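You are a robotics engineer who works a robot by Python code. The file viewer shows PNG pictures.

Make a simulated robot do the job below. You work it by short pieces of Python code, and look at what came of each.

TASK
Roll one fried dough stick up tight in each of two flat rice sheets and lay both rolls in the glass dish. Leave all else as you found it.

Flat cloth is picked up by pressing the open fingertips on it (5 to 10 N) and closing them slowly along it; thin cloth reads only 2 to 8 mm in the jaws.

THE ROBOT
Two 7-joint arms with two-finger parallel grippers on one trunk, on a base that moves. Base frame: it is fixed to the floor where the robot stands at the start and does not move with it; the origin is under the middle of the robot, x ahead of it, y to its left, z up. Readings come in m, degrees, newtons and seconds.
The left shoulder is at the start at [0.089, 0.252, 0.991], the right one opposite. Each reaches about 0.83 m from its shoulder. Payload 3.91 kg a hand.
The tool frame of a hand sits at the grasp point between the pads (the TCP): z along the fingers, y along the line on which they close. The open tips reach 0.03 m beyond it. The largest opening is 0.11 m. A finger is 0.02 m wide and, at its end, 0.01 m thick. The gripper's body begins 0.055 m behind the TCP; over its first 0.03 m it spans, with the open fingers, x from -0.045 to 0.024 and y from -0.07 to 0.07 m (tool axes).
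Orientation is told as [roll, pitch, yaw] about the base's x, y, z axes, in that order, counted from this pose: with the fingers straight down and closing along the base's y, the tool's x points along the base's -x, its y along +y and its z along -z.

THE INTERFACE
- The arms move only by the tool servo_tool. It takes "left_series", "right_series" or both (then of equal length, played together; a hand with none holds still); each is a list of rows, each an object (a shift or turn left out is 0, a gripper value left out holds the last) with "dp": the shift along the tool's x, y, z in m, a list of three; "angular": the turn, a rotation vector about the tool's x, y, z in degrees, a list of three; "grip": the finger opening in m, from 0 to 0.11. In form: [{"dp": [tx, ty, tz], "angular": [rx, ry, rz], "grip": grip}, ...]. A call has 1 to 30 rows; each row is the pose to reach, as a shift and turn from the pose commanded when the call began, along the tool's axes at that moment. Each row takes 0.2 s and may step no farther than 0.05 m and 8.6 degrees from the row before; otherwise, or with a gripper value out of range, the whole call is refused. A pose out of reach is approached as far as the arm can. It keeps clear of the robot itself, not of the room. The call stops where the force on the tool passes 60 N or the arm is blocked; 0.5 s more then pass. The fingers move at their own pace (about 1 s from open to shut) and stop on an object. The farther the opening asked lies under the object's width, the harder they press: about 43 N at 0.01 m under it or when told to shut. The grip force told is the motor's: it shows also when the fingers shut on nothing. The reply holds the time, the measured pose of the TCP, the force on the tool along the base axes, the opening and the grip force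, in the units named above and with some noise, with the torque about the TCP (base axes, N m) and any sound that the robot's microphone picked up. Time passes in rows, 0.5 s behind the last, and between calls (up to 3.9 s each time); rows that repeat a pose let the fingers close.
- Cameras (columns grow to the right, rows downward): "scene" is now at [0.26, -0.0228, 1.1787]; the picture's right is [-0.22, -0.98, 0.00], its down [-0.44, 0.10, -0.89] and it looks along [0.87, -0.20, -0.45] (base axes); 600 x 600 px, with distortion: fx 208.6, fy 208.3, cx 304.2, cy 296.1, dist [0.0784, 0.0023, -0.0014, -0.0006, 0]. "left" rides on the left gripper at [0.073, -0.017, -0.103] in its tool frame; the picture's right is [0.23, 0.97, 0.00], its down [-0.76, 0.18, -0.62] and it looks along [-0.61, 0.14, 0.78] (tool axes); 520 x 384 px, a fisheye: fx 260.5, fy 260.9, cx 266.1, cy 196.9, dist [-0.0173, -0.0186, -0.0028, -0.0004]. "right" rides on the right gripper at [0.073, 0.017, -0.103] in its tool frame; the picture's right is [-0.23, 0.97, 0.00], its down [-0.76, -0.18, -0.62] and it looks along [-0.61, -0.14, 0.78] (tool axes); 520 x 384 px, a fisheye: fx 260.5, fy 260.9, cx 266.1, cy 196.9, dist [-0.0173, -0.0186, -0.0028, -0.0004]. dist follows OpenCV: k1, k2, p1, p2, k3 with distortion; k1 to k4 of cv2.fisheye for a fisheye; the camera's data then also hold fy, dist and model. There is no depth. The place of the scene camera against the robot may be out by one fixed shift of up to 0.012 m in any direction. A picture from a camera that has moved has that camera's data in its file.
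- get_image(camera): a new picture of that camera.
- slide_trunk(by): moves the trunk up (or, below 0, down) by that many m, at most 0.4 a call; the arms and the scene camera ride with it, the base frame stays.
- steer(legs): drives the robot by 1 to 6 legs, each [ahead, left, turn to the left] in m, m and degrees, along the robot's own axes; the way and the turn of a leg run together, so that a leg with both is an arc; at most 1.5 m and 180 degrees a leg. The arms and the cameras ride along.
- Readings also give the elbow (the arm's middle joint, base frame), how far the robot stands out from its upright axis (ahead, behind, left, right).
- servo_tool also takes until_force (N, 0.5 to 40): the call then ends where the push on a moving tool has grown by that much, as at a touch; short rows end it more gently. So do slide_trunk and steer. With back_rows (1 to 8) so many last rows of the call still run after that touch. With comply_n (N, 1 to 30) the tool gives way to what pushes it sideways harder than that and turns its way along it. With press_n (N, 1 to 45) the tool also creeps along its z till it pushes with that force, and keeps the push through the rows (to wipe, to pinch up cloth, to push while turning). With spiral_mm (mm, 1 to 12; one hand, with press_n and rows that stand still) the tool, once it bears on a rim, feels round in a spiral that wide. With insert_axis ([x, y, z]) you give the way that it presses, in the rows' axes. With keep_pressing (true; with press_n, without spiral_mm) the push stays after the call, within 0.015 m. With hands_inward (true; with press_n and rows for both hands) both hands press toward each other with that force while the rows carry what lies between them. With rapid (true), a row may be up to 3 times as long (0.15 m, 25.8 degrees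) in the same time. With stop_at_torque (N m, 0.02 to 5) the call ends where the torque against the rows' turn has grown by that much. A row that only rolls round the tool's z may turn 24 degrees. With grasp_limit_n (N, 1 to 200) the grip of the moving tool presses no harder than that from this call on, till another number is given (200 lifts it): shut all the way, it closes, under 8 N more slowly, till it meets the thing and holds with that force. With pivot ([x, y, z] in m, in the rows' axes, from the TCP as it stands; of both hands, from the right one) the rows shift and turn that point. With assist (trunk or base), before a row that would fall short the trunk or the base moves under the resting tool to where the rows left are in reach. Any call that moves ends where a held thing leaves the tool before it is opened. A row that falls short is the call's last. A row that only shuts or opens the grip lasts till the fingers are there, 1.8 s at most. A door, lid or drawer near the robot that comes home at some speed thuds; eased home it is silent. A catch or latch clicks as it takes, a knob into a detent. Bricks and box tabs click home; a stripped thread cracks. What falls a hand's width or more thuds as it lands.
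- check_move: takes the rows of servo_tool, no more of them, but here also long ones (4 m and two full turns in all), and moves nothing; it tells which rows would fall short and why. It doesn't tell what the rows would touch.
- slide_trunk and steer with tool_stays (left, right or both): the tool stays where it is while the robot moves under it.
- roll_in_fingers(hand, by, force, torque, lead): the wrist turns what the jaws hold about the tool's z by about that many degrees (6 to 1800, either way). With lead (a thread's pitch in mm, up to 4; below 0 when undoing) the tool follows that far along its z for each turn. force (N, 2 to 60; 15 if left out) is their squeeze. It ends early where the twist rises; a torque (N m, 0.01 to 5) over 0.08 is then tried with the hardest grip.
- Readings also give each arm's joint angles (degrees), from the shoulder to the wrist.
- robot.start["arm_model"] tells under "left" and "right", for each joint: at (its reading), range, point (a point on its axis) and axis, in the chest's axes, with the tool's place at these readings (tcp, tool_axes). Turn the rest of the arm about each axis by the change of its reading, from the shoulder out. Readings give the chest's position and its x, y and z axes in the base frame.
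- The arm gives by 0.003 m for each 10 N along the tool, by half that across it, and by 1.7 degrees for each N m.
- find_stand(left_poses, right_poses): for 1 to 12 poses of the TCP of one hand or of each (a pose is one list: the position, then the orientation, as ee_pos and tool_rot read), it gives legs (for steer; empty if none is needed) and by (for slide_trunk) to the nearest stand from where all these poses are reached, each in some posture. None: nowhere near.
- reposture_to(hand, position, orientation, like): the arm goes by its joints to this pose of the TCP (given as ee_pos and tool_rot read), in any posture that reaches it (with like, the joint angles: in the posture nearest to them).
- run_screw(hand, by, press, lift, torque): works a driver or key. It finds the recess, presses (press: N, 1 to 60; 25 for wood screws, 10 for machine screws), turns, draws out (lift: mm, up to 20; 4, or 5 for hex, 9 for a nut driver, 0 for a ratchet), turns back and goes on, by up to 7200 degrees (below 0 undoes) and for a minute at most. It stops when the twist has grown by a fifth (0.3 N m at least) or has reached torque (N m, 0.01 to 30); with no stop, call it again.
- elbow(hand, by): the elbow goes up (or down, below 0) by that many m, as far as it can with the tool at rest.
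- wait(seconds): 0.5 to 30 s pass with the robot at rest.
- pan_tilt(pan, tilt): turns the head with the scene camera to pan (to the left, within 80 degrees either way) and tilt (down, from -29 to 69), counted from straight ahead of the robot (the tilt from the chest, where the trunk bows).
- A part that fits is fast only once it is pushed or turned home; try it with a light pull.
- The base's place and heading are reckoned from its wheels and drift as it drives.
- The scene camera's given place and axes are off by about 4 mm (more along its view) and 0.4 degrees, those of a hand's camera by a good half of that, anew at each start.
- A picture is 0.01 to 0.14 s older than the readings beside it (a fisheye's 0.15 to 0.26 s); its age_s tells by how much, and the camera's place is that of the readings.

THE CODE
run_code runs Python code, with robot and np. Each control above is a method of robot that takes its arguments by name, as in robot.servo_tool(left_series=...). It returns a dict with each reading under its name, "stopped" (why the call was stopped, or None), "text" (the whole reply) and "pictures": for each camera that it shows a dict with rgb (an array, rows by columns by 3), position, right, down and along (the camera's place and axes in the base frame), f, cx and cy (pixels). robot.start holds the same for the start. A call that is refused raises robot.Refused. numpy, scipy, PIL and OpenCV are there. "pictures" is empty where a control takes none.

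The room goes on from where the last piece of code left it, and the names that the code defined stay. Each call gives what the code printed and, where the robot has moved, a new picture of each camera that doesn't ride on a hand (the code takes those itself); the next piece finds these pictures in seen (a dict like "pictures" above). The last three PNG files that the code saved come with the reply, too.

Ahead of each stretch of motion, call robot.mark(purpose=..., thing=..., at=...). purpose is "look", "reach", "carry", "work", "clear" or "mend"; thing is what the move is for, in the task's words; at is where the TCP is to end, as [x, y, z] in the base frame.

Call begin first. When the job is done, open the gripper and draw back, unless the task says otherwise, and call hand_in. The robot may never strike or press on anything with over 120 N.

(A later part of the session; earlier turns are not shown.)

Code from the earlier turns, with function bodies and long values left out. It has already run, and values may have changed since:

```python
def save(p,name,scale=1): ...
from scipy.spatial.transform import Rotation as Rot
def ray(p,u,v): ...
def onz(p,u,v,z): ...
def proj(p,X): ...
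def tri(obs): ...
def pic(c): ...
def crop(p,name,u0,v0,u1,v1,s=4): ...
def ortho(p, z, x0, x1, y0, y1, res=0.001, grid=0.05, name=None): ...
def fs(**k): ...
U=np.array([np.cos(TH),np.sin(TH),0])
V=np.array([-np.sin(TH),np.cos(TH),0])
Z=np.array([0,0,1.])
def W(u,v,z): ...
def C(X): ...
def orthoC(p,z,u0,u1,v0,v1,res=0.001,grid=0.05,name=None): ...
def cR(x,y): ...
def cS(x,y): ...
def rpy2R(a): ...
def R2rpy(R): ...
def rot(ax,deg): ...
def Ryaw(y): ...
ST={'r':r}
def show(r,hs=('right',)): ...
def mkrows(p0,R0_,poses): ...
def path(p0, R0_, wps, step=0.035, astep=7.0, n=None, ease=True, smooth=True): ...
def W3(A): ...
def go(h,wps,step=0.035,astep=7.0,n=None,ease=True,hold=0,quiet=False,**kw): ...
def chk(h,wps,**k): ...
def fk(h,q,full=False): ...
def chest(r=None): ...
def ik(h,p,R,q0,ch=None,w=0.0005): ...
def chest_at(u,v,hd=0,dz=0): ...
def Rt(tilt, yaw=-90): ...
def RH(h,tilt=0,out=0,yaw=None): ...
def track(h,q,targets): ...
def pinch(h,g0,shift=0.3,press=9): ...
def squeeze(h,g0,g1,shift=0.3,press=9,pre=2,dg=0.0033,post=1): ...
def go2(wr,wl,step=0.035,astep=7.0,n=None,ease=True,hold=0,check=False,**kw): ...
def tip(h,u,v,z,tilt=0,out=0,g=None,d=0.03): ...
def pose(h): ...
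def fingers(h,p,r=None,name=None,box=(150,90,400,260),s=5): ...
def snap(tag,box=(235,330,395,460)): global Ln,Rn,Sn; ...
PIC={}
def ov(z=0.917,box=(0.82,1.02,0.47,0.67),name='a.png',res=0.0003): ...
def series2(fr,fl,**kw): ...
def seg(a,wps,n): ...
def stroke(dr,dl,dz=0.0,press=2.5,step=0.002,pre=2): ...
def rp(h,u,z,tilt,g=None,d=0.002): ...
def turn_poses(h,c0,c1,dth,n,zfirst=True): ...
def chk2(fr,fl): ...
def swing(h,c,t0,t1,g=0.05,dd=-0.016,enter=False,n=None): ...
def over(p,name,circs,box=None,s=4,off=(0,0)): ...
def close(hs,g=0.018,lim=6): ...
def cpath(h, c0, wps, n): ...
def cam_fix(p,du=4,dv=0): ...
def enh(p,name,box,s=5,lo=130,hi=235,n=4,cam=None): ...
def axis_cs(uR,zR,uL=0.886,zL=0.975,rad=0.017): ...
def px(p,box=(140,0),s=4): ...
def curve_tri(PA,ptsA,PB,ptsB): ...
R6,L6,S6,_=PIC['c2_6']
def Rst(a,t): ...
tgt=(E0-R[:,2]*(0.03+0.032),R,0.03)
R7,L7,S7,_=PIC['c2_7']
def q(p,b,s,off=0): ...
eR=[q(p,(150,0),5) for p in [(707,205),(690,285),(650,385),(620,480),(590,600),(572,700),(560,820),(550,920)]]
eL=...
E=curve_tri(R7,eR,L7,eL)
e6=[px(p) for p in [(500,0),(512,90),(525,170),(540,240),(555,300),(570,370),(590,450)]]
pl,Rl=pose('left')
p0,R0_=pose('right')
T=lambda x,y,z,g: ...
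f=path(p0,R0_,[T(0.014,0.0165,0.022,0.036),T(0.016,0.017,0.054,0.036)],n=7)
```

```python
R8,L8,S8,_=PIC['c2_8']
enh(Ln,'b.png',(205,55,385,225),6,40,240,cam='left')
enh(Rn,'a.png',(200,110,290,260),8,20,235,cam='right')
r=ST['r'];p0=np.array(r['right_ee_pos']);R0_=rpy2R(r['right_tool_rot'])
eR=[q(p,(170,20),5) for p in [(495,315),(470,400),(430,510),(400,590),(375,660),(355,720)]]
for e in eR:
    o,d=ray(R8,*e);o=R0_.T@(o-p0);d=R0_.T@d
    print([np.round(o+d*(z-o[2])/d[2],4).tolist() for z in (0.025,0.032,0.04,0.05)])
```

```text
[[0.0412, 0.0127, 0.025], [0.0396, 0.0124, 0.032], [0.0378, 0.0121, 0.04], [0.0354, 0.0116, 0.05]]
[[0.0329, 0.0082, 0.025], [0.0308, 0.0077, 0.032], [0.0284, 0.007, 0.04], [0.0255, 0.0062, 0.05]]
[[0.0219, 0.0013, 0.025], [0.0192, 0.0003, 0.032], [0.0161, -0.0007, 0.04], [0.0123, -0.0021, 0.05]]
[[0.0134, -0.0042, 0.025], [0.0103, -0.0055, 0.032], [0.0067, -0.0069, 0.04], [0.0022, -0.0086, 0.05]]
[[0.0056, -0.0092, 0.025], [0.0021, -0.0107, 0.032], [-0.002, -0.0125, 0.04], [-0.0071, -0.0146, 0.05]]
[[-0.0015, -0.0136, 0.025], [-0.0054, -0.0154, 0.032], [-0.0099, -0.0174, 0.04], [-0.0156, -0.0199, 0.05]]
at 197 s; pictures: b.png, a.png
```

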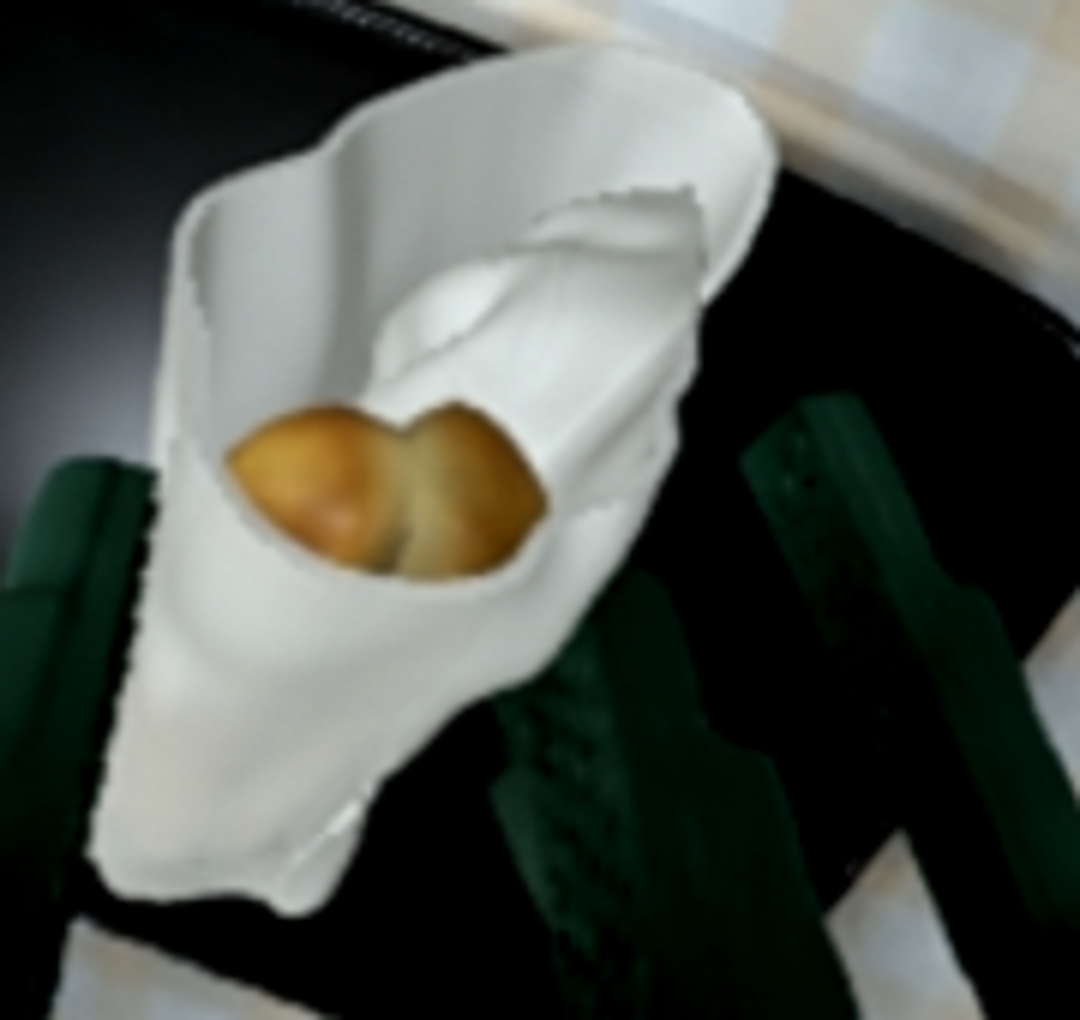

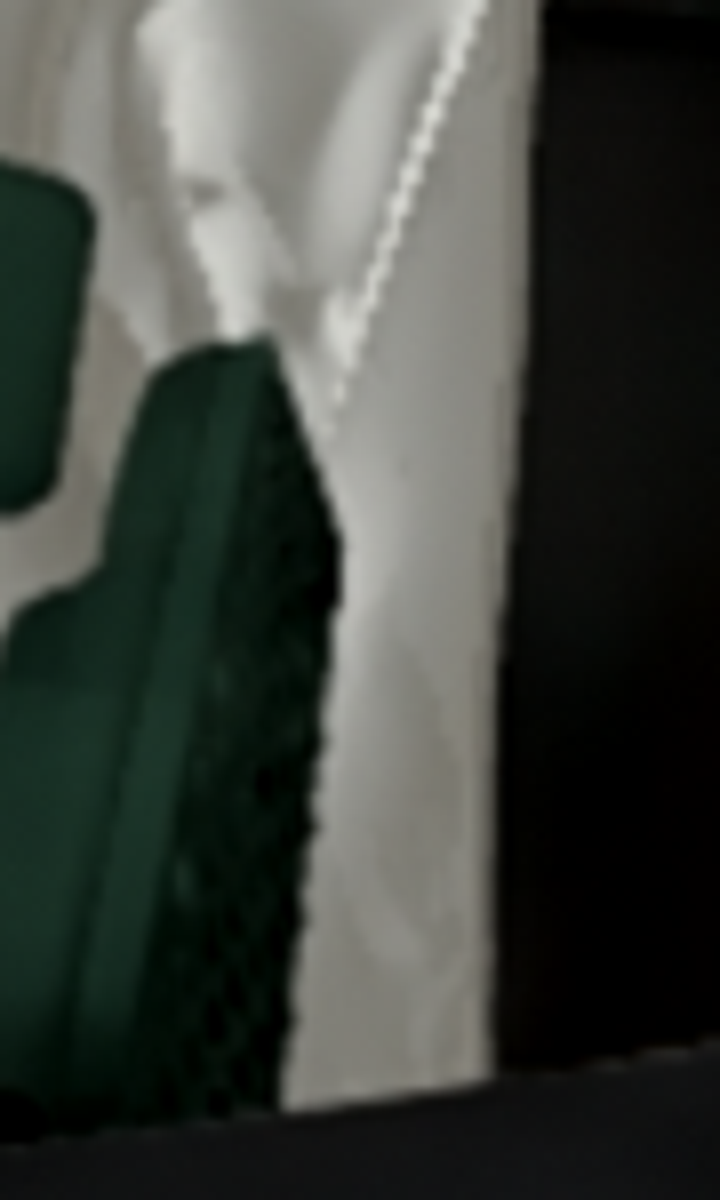

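```python
def boxes(p,R,g):
    B=[((-0.045,0.024),(-0.07,0.07),(-0.085,-0.055)),((-0.045,0.03),(-0.06,0.06),(-0.16,-0.085)),((0.055,0.095),(-0.003,0.037),(-0.125,-0.09))]
    for s in (1,-1):
        B+=[((-0.01,0.01),tuple(sorted((s*g/2,s*(g/2+0.01)))),(0.01,0.03)),((-0.013,0.013),tuple(sorted((s*g/2,s*(g/2+0.018)))),(-0.055,0.01))]
    return B
def clearance(pr,Rr,gr,pl,Rl,gl):
    BR=boxes(pr,Rr,gr);BL=boxes(pl,Rl,gl);BL[2]=((0.055,0.095),(-0.037,0.003),(-0.125,-0.09));best=(9,)
    for i,b in enumerate(BR):
        G=np.stack(np.meshgrid(*[np.linspace(*r_,max(2,int((r_[1]-r_[0])/0.004)+1)) for r_ in b]),-1).reshape(-1,3)
        Q=((pr+G@Rr.T)-pl)@Rl
        for j,c in enumerate(BL):
            lo=np.array([x[0] for x in c]);hi=np.array([x[1] for x in c])
            d=np.linalg.norm(np.maximum(0,np.maximum(lo-Q,Q-hi)),axis=1).min()
            if d<best[0]: best=(round(d,4),i,j)
    return best
r=ST['r'];pl,Rl=pose('left');p0=np.array(r['right_ee_pos']);R0_=rpy2R(r['right_tool_rot'])
print('now',clearance(p0,R0_,0.035,pl,Rl,0.039))
Ec=W(0.9245,0.654,0.9445);ed=W(0.925,0.67,0.942)-W(0.921,0.639,0.947);ed/=np.linalg.norm(ed)
for out in (32,40,48):
  for t in (40,50,58):
    for rz in (0,15,30):
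        a=np.cos(np.radians(out))*V+np.sin(np.radians(out))*Z+0.11*U
        R=Rst(a,t)@Rot.from_euler('z',rz,degrees=True).as_matrix()
        p=Ec+R@np.array([0,0.007,-0.018])
        print(out,t,rz,clearance(p,R,0.03,pl,Rl,0.039),np.round(R.T@ed,2))
```

```text
now (np.float64(0.0024), 6, 3)
32 40 0 (np.float64(0.0), 0, 4) [0.76 0.45 0.47]
32 40 15 (np.float64(0.0), 0, 0) [0.85 0.24 0.47]
32 40 30 (np.float64(0.0), 0, 0) [0.88 0.01 0.47]
32 50 0 (np.float64(0.0015), 0, 4) [0.76 0.53 0.39]
32 50 15 (np.float64(0.0014), 0, 0) [0.87 0.31 0.39]
32 50 30 (np.float64(0.0013), 6, 3) [0.92 0.08 0.39]
32 58 0 (np.float64(0.0061), 6, 3) [0.76 0.58 0.31]
32 58 15 (np.float64(0.0058), 6, 3) [0.88 0.36 0.31]
32 58 30 (np.float64(0.0034), 6, 3) [0.94 0.12 0.31]
40 40 0 (np.float64(0.0), 6, 3) [0.66 0.52 0.54]
40 40 15 (np.float64(0.0), 0, 4) [0.77 0.34 0.54]
40 40 30 (np.float64(0.0), 0, 4) [0.83 0.12 0.54]
40 50 0 (np.float64(0.0033), 6, 3) [0.66 0.61 0.44]
40 50 15 (np.float64(0.0044), 6, 3) [0.79 0.42 0.44]
40 50 30 (np.float64(0.0035), 6, 3) [0.88 0.2  0.44]
40 58 0 (np.float64(0.0057), 6, 3) [0.66 0.67 0.35]
40 58 15 (np.float64(0.0067), 6, 3) [0.81 0.47 0.35]
40 58 30 (np.float64(0.0055), 6, 3) [0.9  0.25 0.35]
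48 40 0 (np.float64(0.0), 6, 3) [0.55 0.59 0.6 ]
48 40 15 (np.float64(0.0019), 6, 3) [0.68 0.42 0.6 ]
48 40 30 (np.float64(0.0016), 0, 4) [0.77 0.23 0.6 ]
48 50 0 (np.float64(0.003), 6, 3) [0.55 0.68 0.48]
48 50 15 (np.float64(0.0051), 6, 3) [0.71 0.52 0.48]
48 50 30 (np.float64(0.0055), 6, 3) [0.82 0.32 0.48]
48 58 0 (np.float64(0.0049), 6, 3) [0.55 0.74 0.39]
48 58 15 (np.float64(0.0071), 6, 3) [0.72 0.57 0.39]
48 58 30 (np.float64(0.0071), 6, 3) [0.85 0.37 0.39]
at 197 s; pictures: none, as the robot has not moved
```

```python
Ec=W(0.9245,0.658,0.944)
p0,R0_=pose('right')
for out,t,rz in [(25,55,15),(32,52,15),(32,56,15),(32,60,15),(40,52,15),(40,56,15),(25,60,10),(20,60,10)]:
    a=np.cos(np.radians(out))*V+np.sin(np.radians(out))*Z+0.11*U
    R=Rst(a,t)@Rot.from_euler('z',rz,degrees=True).as_matrix()
    p=Ec+R@np.array([0,0.009,-0.019])
    f=path(p0,R0_,[(p-0.03*R[:,2],R,0.034),(p,R,0.034)],n=10)
    G=np.array([[x,y,z] for x in (-0.045,0.024) for y in (-0.07,0.07) for z in (-0.055,-0.085)]);low=((p+G@R.T)[:,2]).min()
    print(out,t,rz,clearance(p,R,0.034,pl,Rl,0.039),np.round(R.T@ed,2),round(low,3),robot.check_move(right_series=mkrows(p0,R0_,f))['text'][:150])
```

```text
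25 55 15 (np.float64(0.0045), 0, 0) [0.92 0.25 0.29] 0.903 right hand would fall short: row 2, 3, 4, 5, 6, 7, 8, 9, 10 (row 2: joint 6 at its end (1 is at the shoulder); short by 0.003 m and 1.0 degrees; no cl
32 52 15 (np.float64(0.0032), 0, 0) [0.87 0.33 0.37] 0.9 right hand would fall short: row 2, 3, 4, 5, 6, 7, 8, 9, 10 (row 2: the arm is stretched; short by 0.003 m and 1.0 degrees; no clear posture reaches t
32 56 15 (np.float64(0.0065), 6, 3) [0.88 0.35 0.33] 0.894 right hand would fall short: row 2, 3, 4, 5, 6, 7, 8, 9, 10 (row 2: the arm is stretched; short by 0.004 m and 1.0 degrees; no clear posture reaches t
32 60 15 (np.float64(0.0075), 6, 3) [0.88 0.37 0.29] 0.889 right hand would fall short: row 2, 3, 4, 5, 6, 7, 8, 9, 10 (row 2: the arm is stretched; short by 0.005 m and 1.0 degrees; no clear posture reaches t
40 52 15 (np.float64(0.0065), 6, 3) [0.8  0.43 0.42] 0.892 right hand would fall short: row 3, 4, 5, 6, 7, 8, 9, 10 (row 3: joint 6 at its end (1 is at the shoulder); short by 0.01 m and 3.0 degrees; no clear 
40 56 15 (np.float64(0.0077), 6, 3) [0.81 0.46 0.37] 0.887 right hand would fall short: row 2, 3, 4, 5, 6, 7, 8, 9, 10 (row 2: the arm is stretched; short by 0.004 m and 1.0 degrees; no clear posture reaches t
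25 60 10 (np.float64(0.007), 6, 3) [0.9  0.35 0.25] 0.894 right hand would fall short: row 2, 3, 4, 5, 6, 7, 8, 9, 10 (row 2: joint 6 at its end (1 is at the shoulder); short by 0.005 m and 1.0 degrees; no cl
20 60 10 (np.float64(0.0057), 6, 3) [0.94 0.28 0.21] 0.898 right hand would fall short: row 2, 3, 4, 5, 6, 7, 8, 9, 10 (row 2: the arm is stretched; short by 0.005 m and 2.0 degrees; no clear posture reaches t
at 197 s; pictures: scene
```

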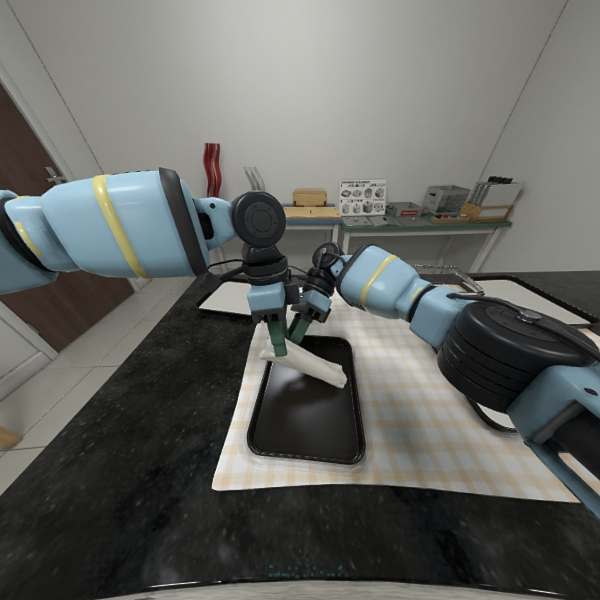

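```python
A0=W(0.894,0.627,0.988);A1=W(0.877,0.523,0.923);a=(A0-A1)/np.linalg.norm(A0-A1)
cm=A1+(A0-A1)*(0.572-0.523)/0.104;print(C(cm))
p0,R0_=pose('right');pl,Rl=pose('left')
def gp(t,d,g,c=None):
    R=Rst(a,t);c=cm if c is None else c;return (c+R[:,2]*(d-0.03),R,g)
w=[(p0+R0_@np.array([-0.008,0.002,-0.032]),R0_,0.036),gp(25,-0.036,0.05,cm-a*0.004),gp(-12,-0.022,0.05)]
f=path(p0,R0_,w,n=13)
print([clearance(x[0],x[1],x[2],pl,Rl,0.039) for x in f[::2]],clearance(*gp(-12,0.005,0.05),pl,Rl,0.039))
chk2(f,None)
```

```text
[0.885  0.572  0.9536]
[(np.float64(0.0061), 6, 3), (np.float64(0.0246), 5, 3), (np.float64(0.0308), 2, 1), (np.float64(0.0347), 2, 1), (np.float64(0.0324), 2, 1), (np.float64(0.0253), 2, 1), (np.float64(0.0172), 2, 1)] (np.float64(0.0012), 2, 0)
every row is in reach
at 197 s; pictures: scene
```

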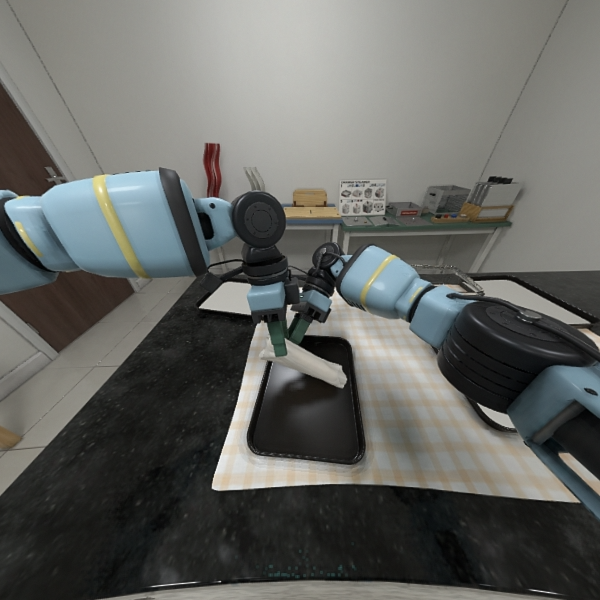

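```python
a40=np.cos(np.radians(40))*V+np.sin(np.radians(40))*Z+0.13*U
cm=A1+(A0-A1)*(0.570-0.523)/0.104
def gp(t,d,g,c=None):
    R=Rst(a40,t);c=cm if c is None else c;return (c+R[:,2]*(d-0.03),R,g)
w=[(p0+R0_@np.array([-0.008,0.002,-0.032]),R0_,0.036),gp(25,-0.036,0.05,cm-a*0.004),gp(-12,-0.022,0.05)]
f=path(p0,R0_,w,n=13)
print(clearance(*gp(-12,0.005,0.05),pl,Rl,0.039))
chk2(f,None)
robot.mark(purpose='mend',thing='first roll (take it by the middle)',at=f[-1][0].tolist())
series2(f,None)
snap('c2_9',box=(235,305,395,435))
cs=[(*C(A1+(A0-A1)*s_),0.017,col) for s_,col in [(0,(255,0,0)),(0.45,(0,200,0)),(0.75,(0,0,255)),(1,(255,200,0))]]
over(Rn,'a.png',cs,box=(140,20,400,250))
```

```text
(np.float64(0.0238), 2, 0)
every row is in reach
t 200.6 stop=None
 right uvz [0.8764 0.5357 0.9941] rot [5.7, 39.5, -87.4] F(uvz) [ 0.1 -0.3  0.3] T [-0.04  0.02  0.01] gap 0.0497 gf 0.1 q [129.3, 43.1, -95.7, 117.7, -84.9, 47.7, -4.1]
 left uvz [0.8988 0.6312 1.0153] rot [-10.3, -7.2, -76.3] F(uvz) [-0.4 -0.2 -0.4] T [ 0.02 -0.02 -0.01] gap 0.0389 gf 5.4 q [135.0, 19.2, -96.3, 85.7, 117.0, -87.5, -23.1]
  | right joints allow a turn about the tool's z of: [230.0, -160.0]
at 201 s; pictures: scene, b.png, c.png, a.png
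```

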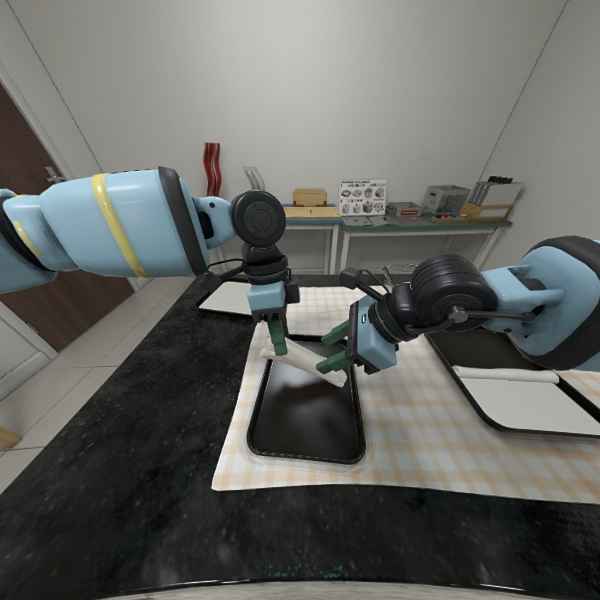

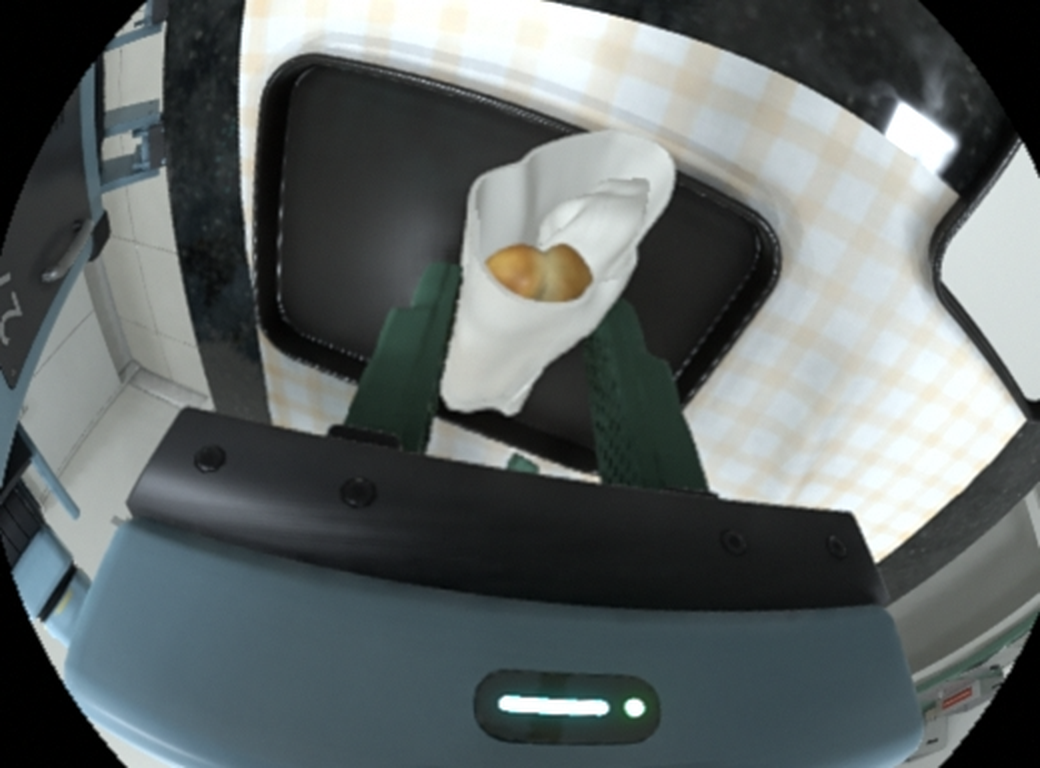

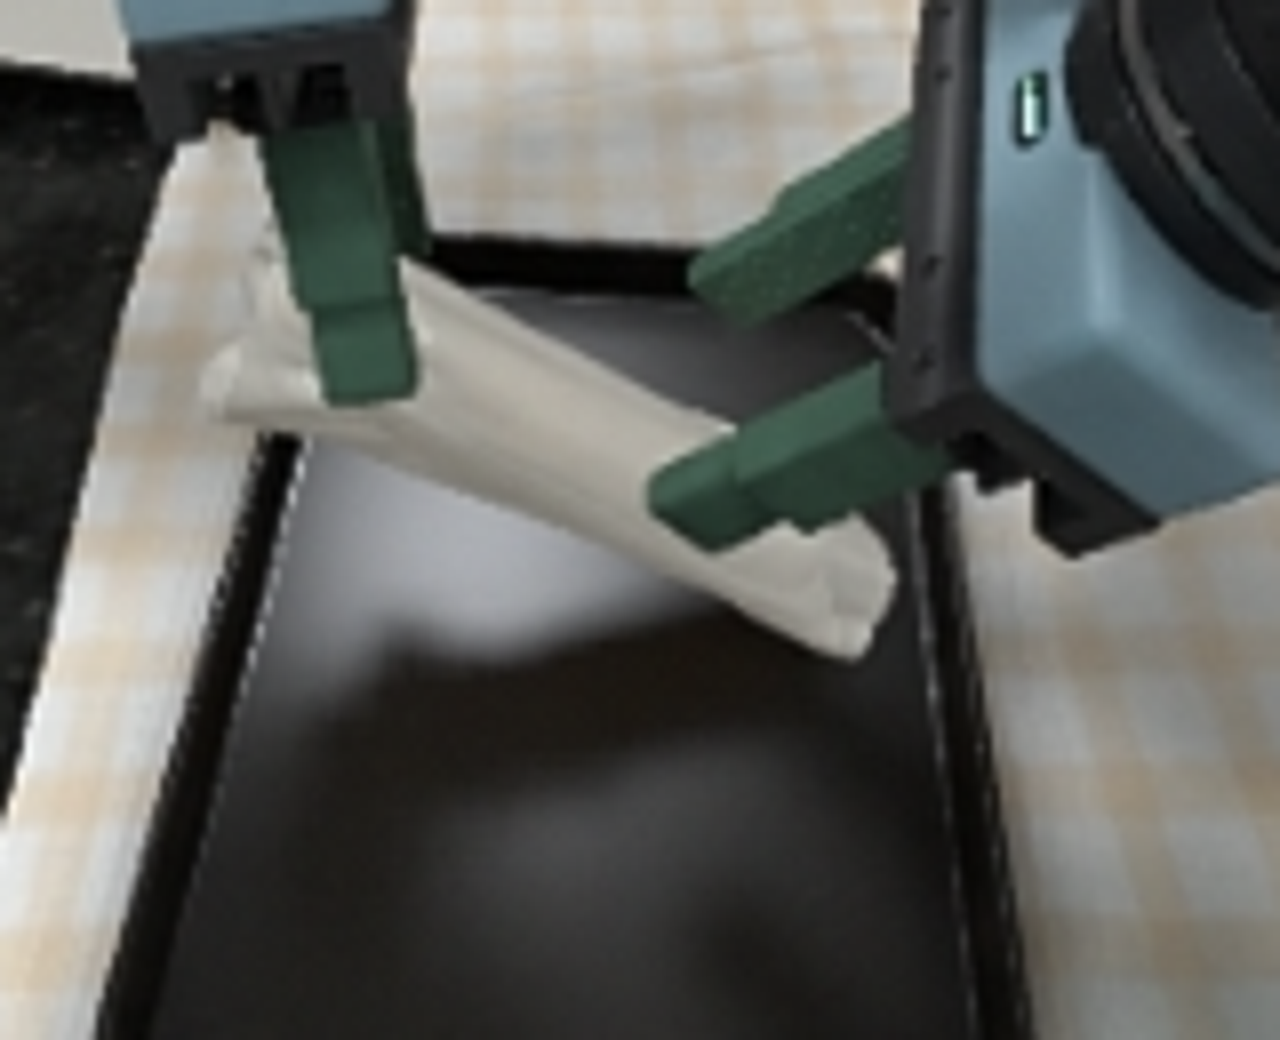

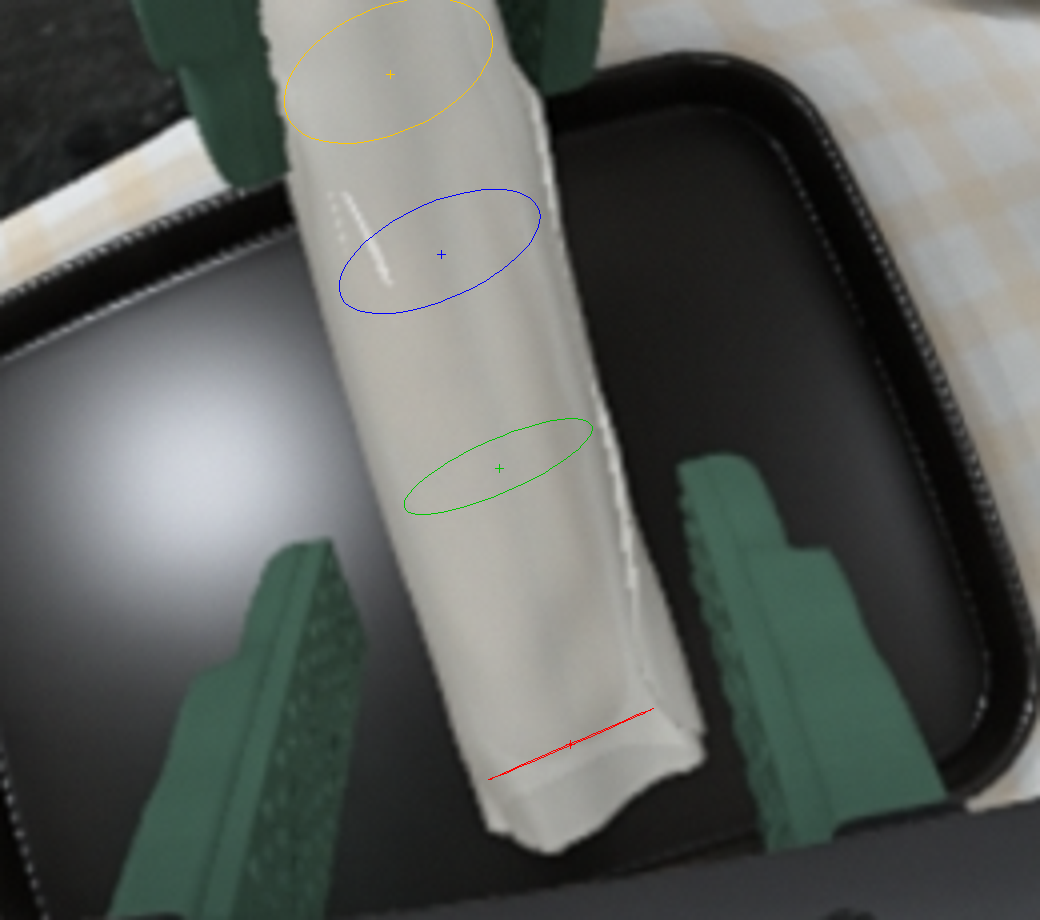

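```python
cm=cm-0.0015*U
f=path(*pose('right'),[gp(-12,0.004,0.048)],n=4)
robot.mark(purpose='mend',thing='first roll (take it by the middle)',at=f[-1][0].tolist())
series2(f,None)
close(['right'],0.018,8)
pr,Rr=pose('right');pl,Rl=pose('left')
# left hand: pointing down along the tube, jaws opening along U
def RL(out,tilt=0): return rot(V,tilt)@rot(U,-out)@Ryaw(-90)
Rin=RL(55);print(C(Rin[:,2]),C(Rin[:,0]))
pre=W(0.895,0.700,0.990)-0.03*Rin[:,2]
w=[(pl,Rl,0.052),(pl+0.022*Z+0.012*V,RL(14,8),0.052),(pl+0.028*Z+0.05*V,RL(35,3),0.02),(pre,Rin,0.0)]
fl=[w[0]]+path(pl,Rl,w[1:],n=11)
print([clearance(pr,Rr,0.038,x[0],x[1],x[2]) for x in fl[::3]]);chk2(None,fl)
snap('c2_10',box=(235,305,395,435))
```

```text
t 202.2 stop=None
 right uvz [0.8766 0.5553 0.9716] rot [5.6, 39.5, -87.5] F(uvz) [ 1.  -0.7  0.8] T [-0.01 -0.04 -0.04] gap 0.0502 gf 0.0 q [128.1, 39.7, -98.2, 116.5, -88.8, 44.9, -1.1]
 left uvz [0.8988 0.6313 1.0153] rot [-10.2, -7.2, -76.2] F(uvz) [-0.7  0.4 -0.7] T [0. 0. 0.] gap 0.0389 gf 5.8 q [135.0, 19.2, -96.3, 85.7, 117.0, -87.4, -23.1]
  | right joints allow a turn about the tool's z of: [170.0, -170.0]
t 203.3 stop=None
 right uvz [0.8764 0.5553 0.9716] rot [5.7, 39.5, -87.3] F(uvz) [-0.3  0.3  0.2] T [-0.05 -0.07  0.03] gap 0.0369 gf 8.1 q [128.1, 39.7, -98.2, 116.5, -88.8, 44.9, -1.2]
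  | right joints allow a turn about the tool's z of: [170.0, -170.0]
[-0.     -0.8192 -0.5736] [-0.      0.5736 -0.8192]
[(np.float64(0.022), 2, 0), (np.float64(0.0505), 2, 0), (np.float64(0.0969), 6, 5), (np.float64(0.114), 5, 5)]
every row is in reach
at 203 s; pictures: scene, a.png, b.png, c.png
```

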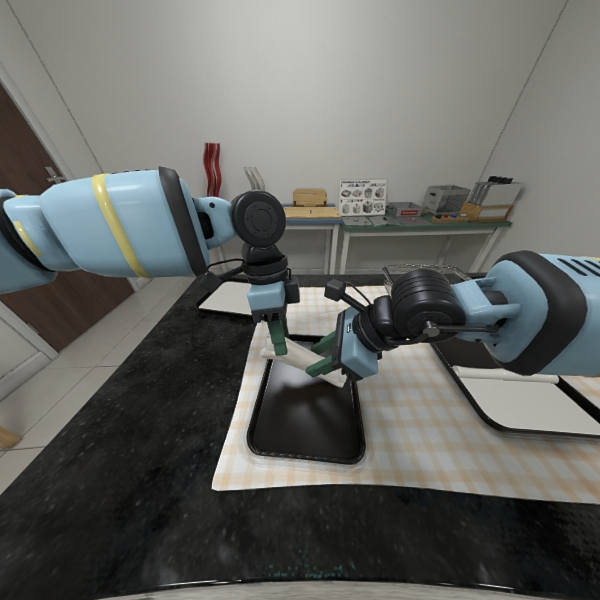

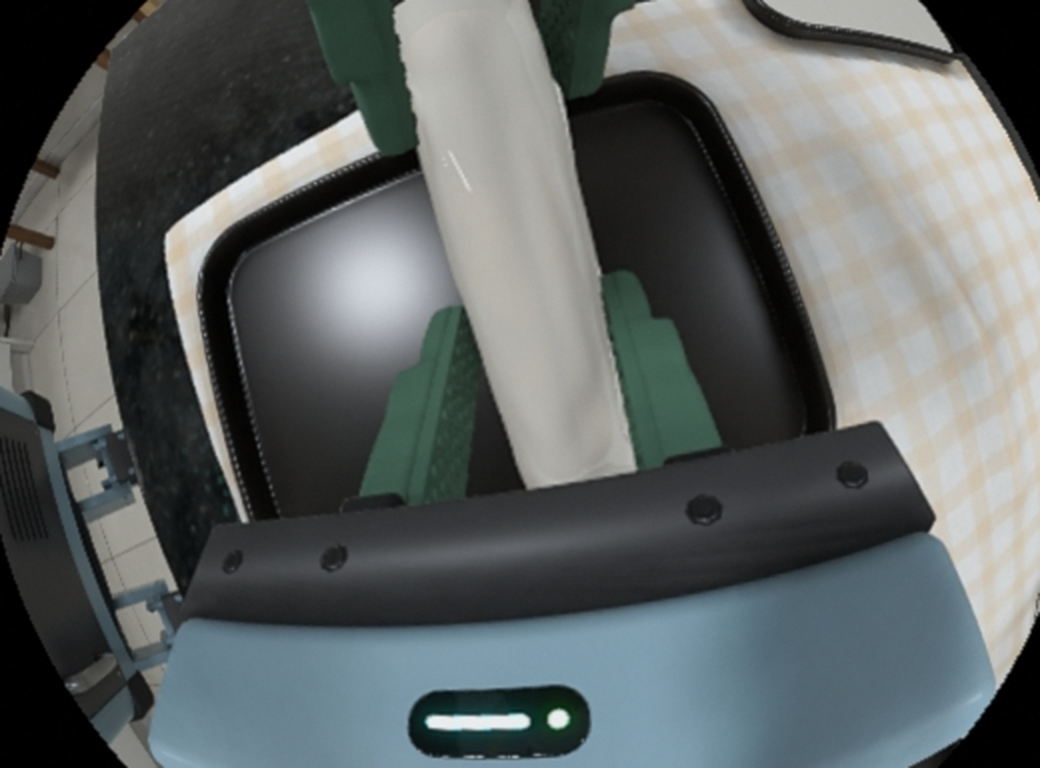

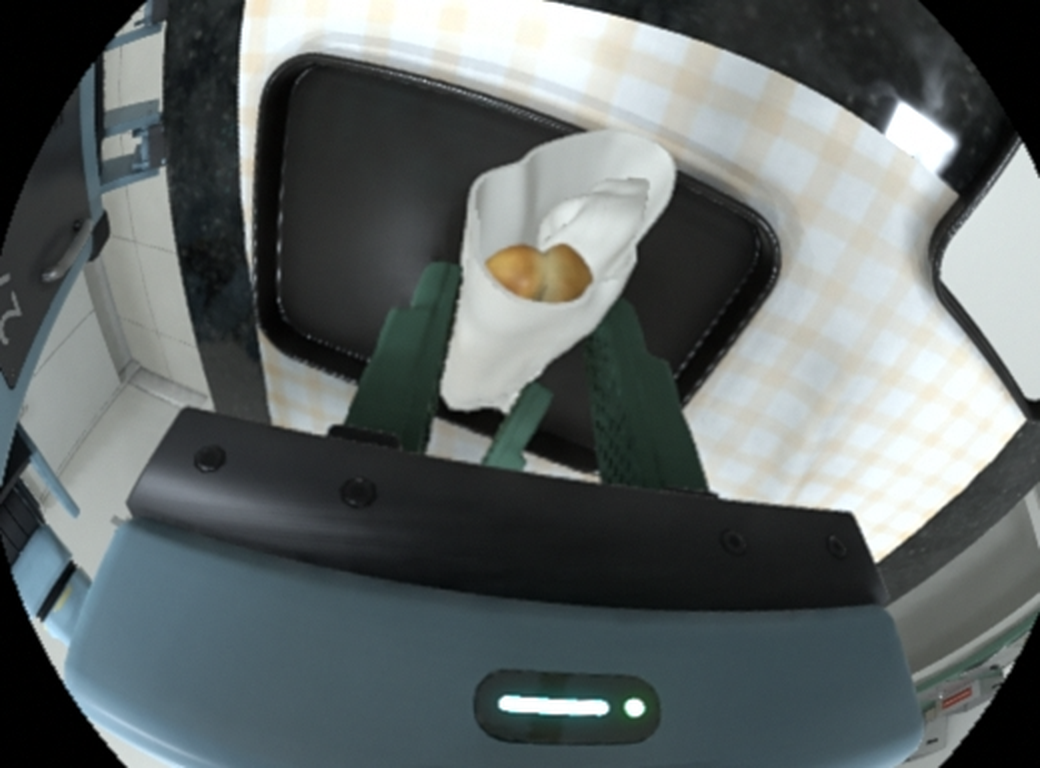

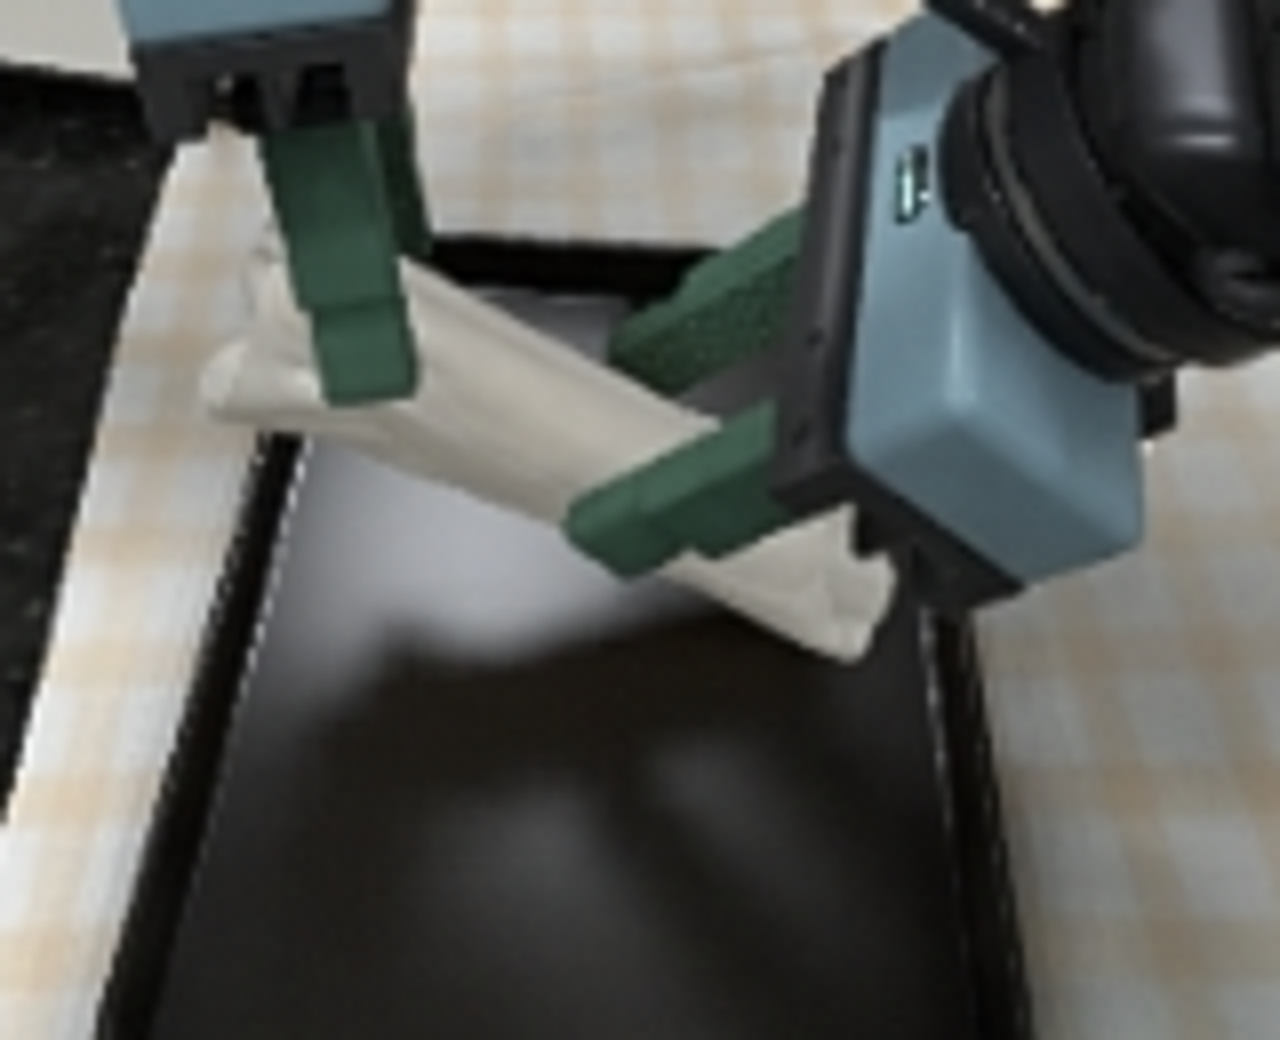

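```python
robot.mark(purpose='mend',thing='stuck seam of the first rice sheet',at=fl[-1][0].tolist())
series2(None,fl)
snap('c2_11',box=(215,305,375,435))
```

```text
t 204.4 stop=stopped in row 2 (right hand): the held thing left the tool; the commanded pose is now the measured one
 right uvz [0.8766 0.5551 0.9716] rot [5.7, 39.5, -87.3] F(uvz) [0.2 0.2 0.6] T [-0.01 -0.04  0.  ] gap 0.0242 gf 0.1 q [128.1, 39.7, -98.2, 116.5, -88.8, 44.9, -1.2]
 left uvz [0.899  0.6312 1.0153] rot [-10.2, -7.2, -76.2] F(uvz) [ 0.5 -0.9 -0.2] T [-0.01 -0.01  0.01] gap 0.0527 gf 0.0 q [134.9, 19.2, -96.2, 85.6, 116.9, -87.5, -23.1]
  | left joints allow a turn about the tool's z of: [150.0, -220.0]
  | stopped in row 2 (right hand): the held thing left the tool; the commanded pose is now the measured one
at 205 s; pictures: scene, a.png, b.png, c.png
```

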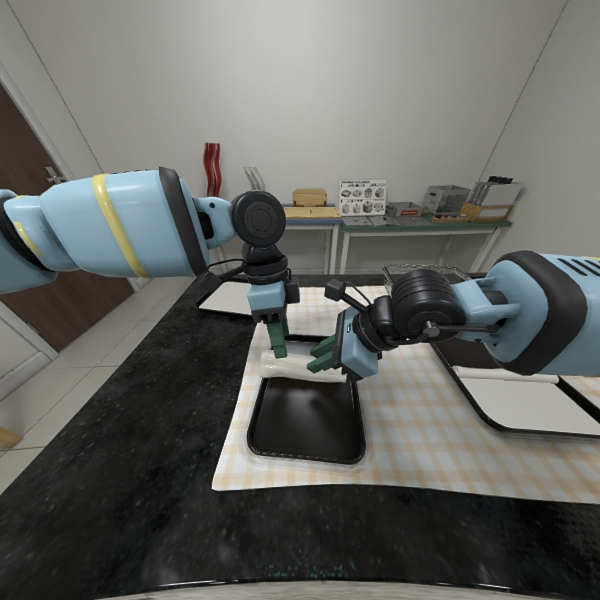

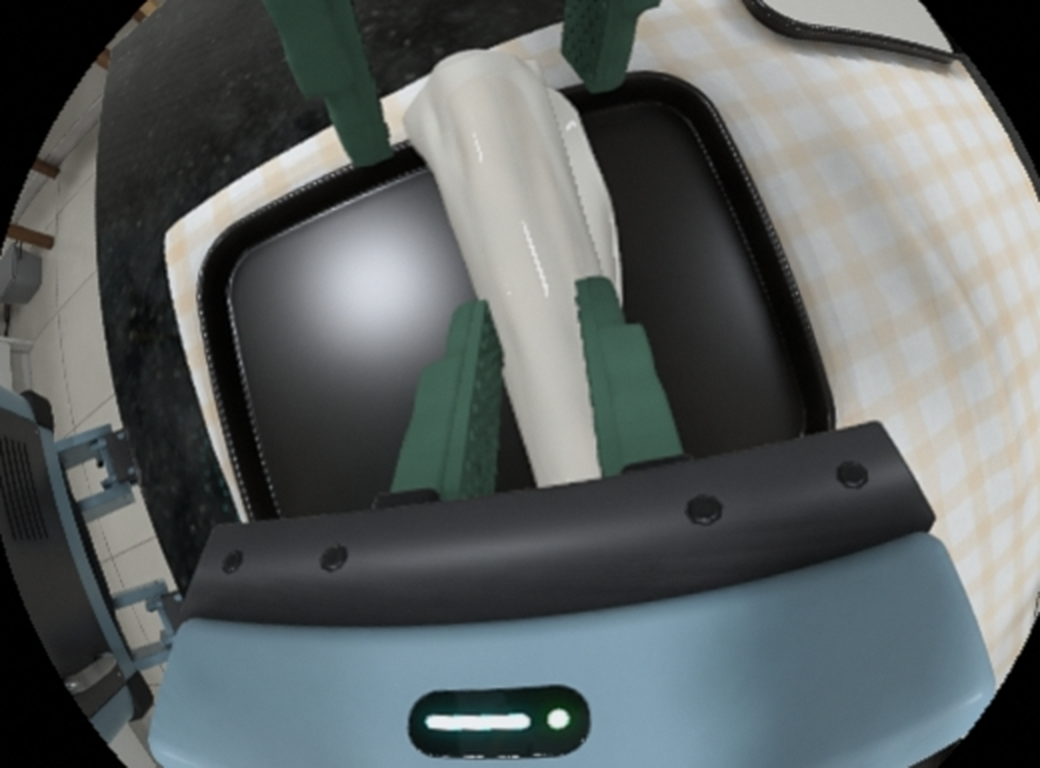

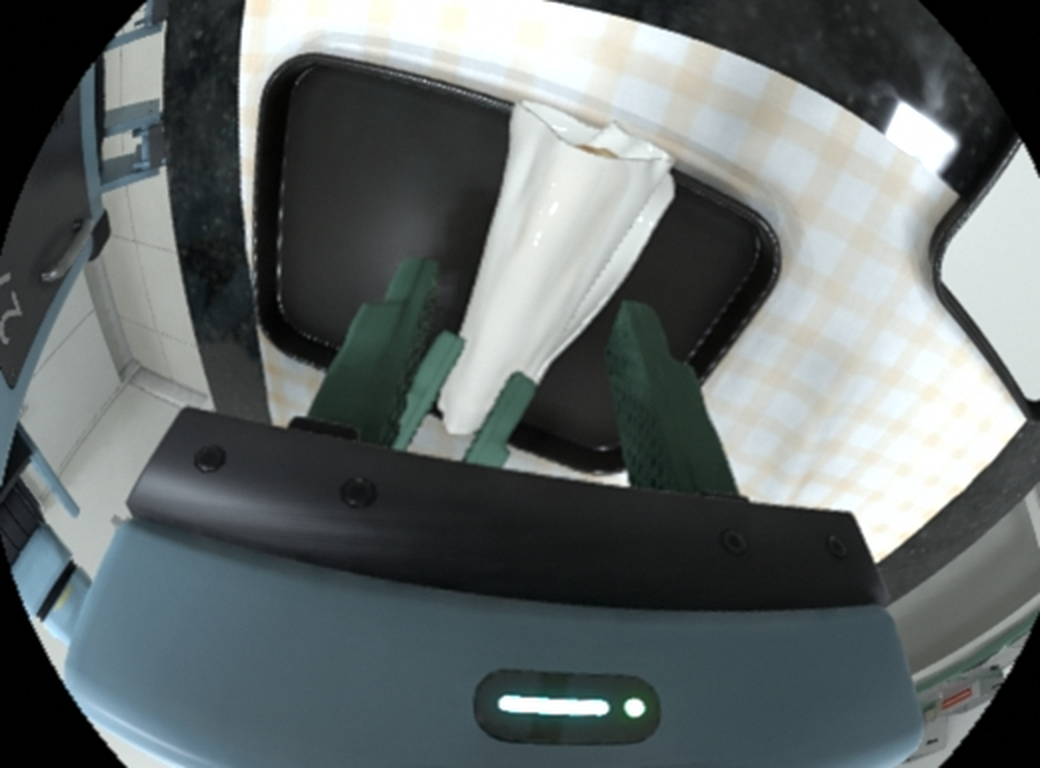

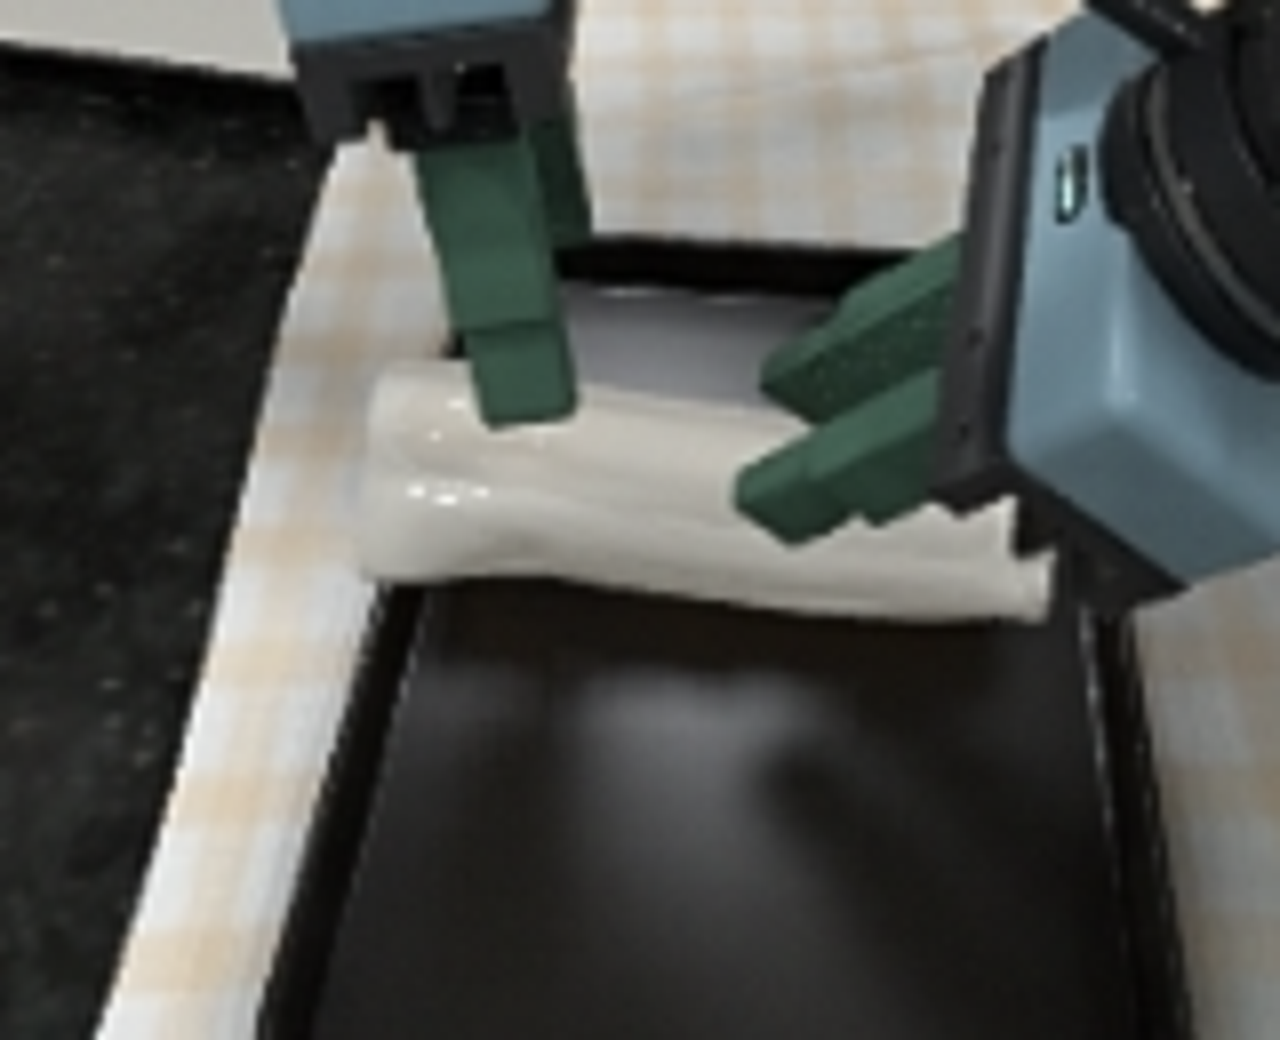

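```python
R11,L11,S11,_=PIC['c2_11']
enh(Rn,'a.png',(190,10,330,200),6,110,235,cam='right')
enh(Ln,'b.png',(210,40,350,225),6,140,245,cam='left')
orthoC(L11,0.918,0.80,1.0,0.46,0.72,0.00025,0.02,'c.png')
```

```text
at 205 s; pictures: a.png, b.png, c.png
```

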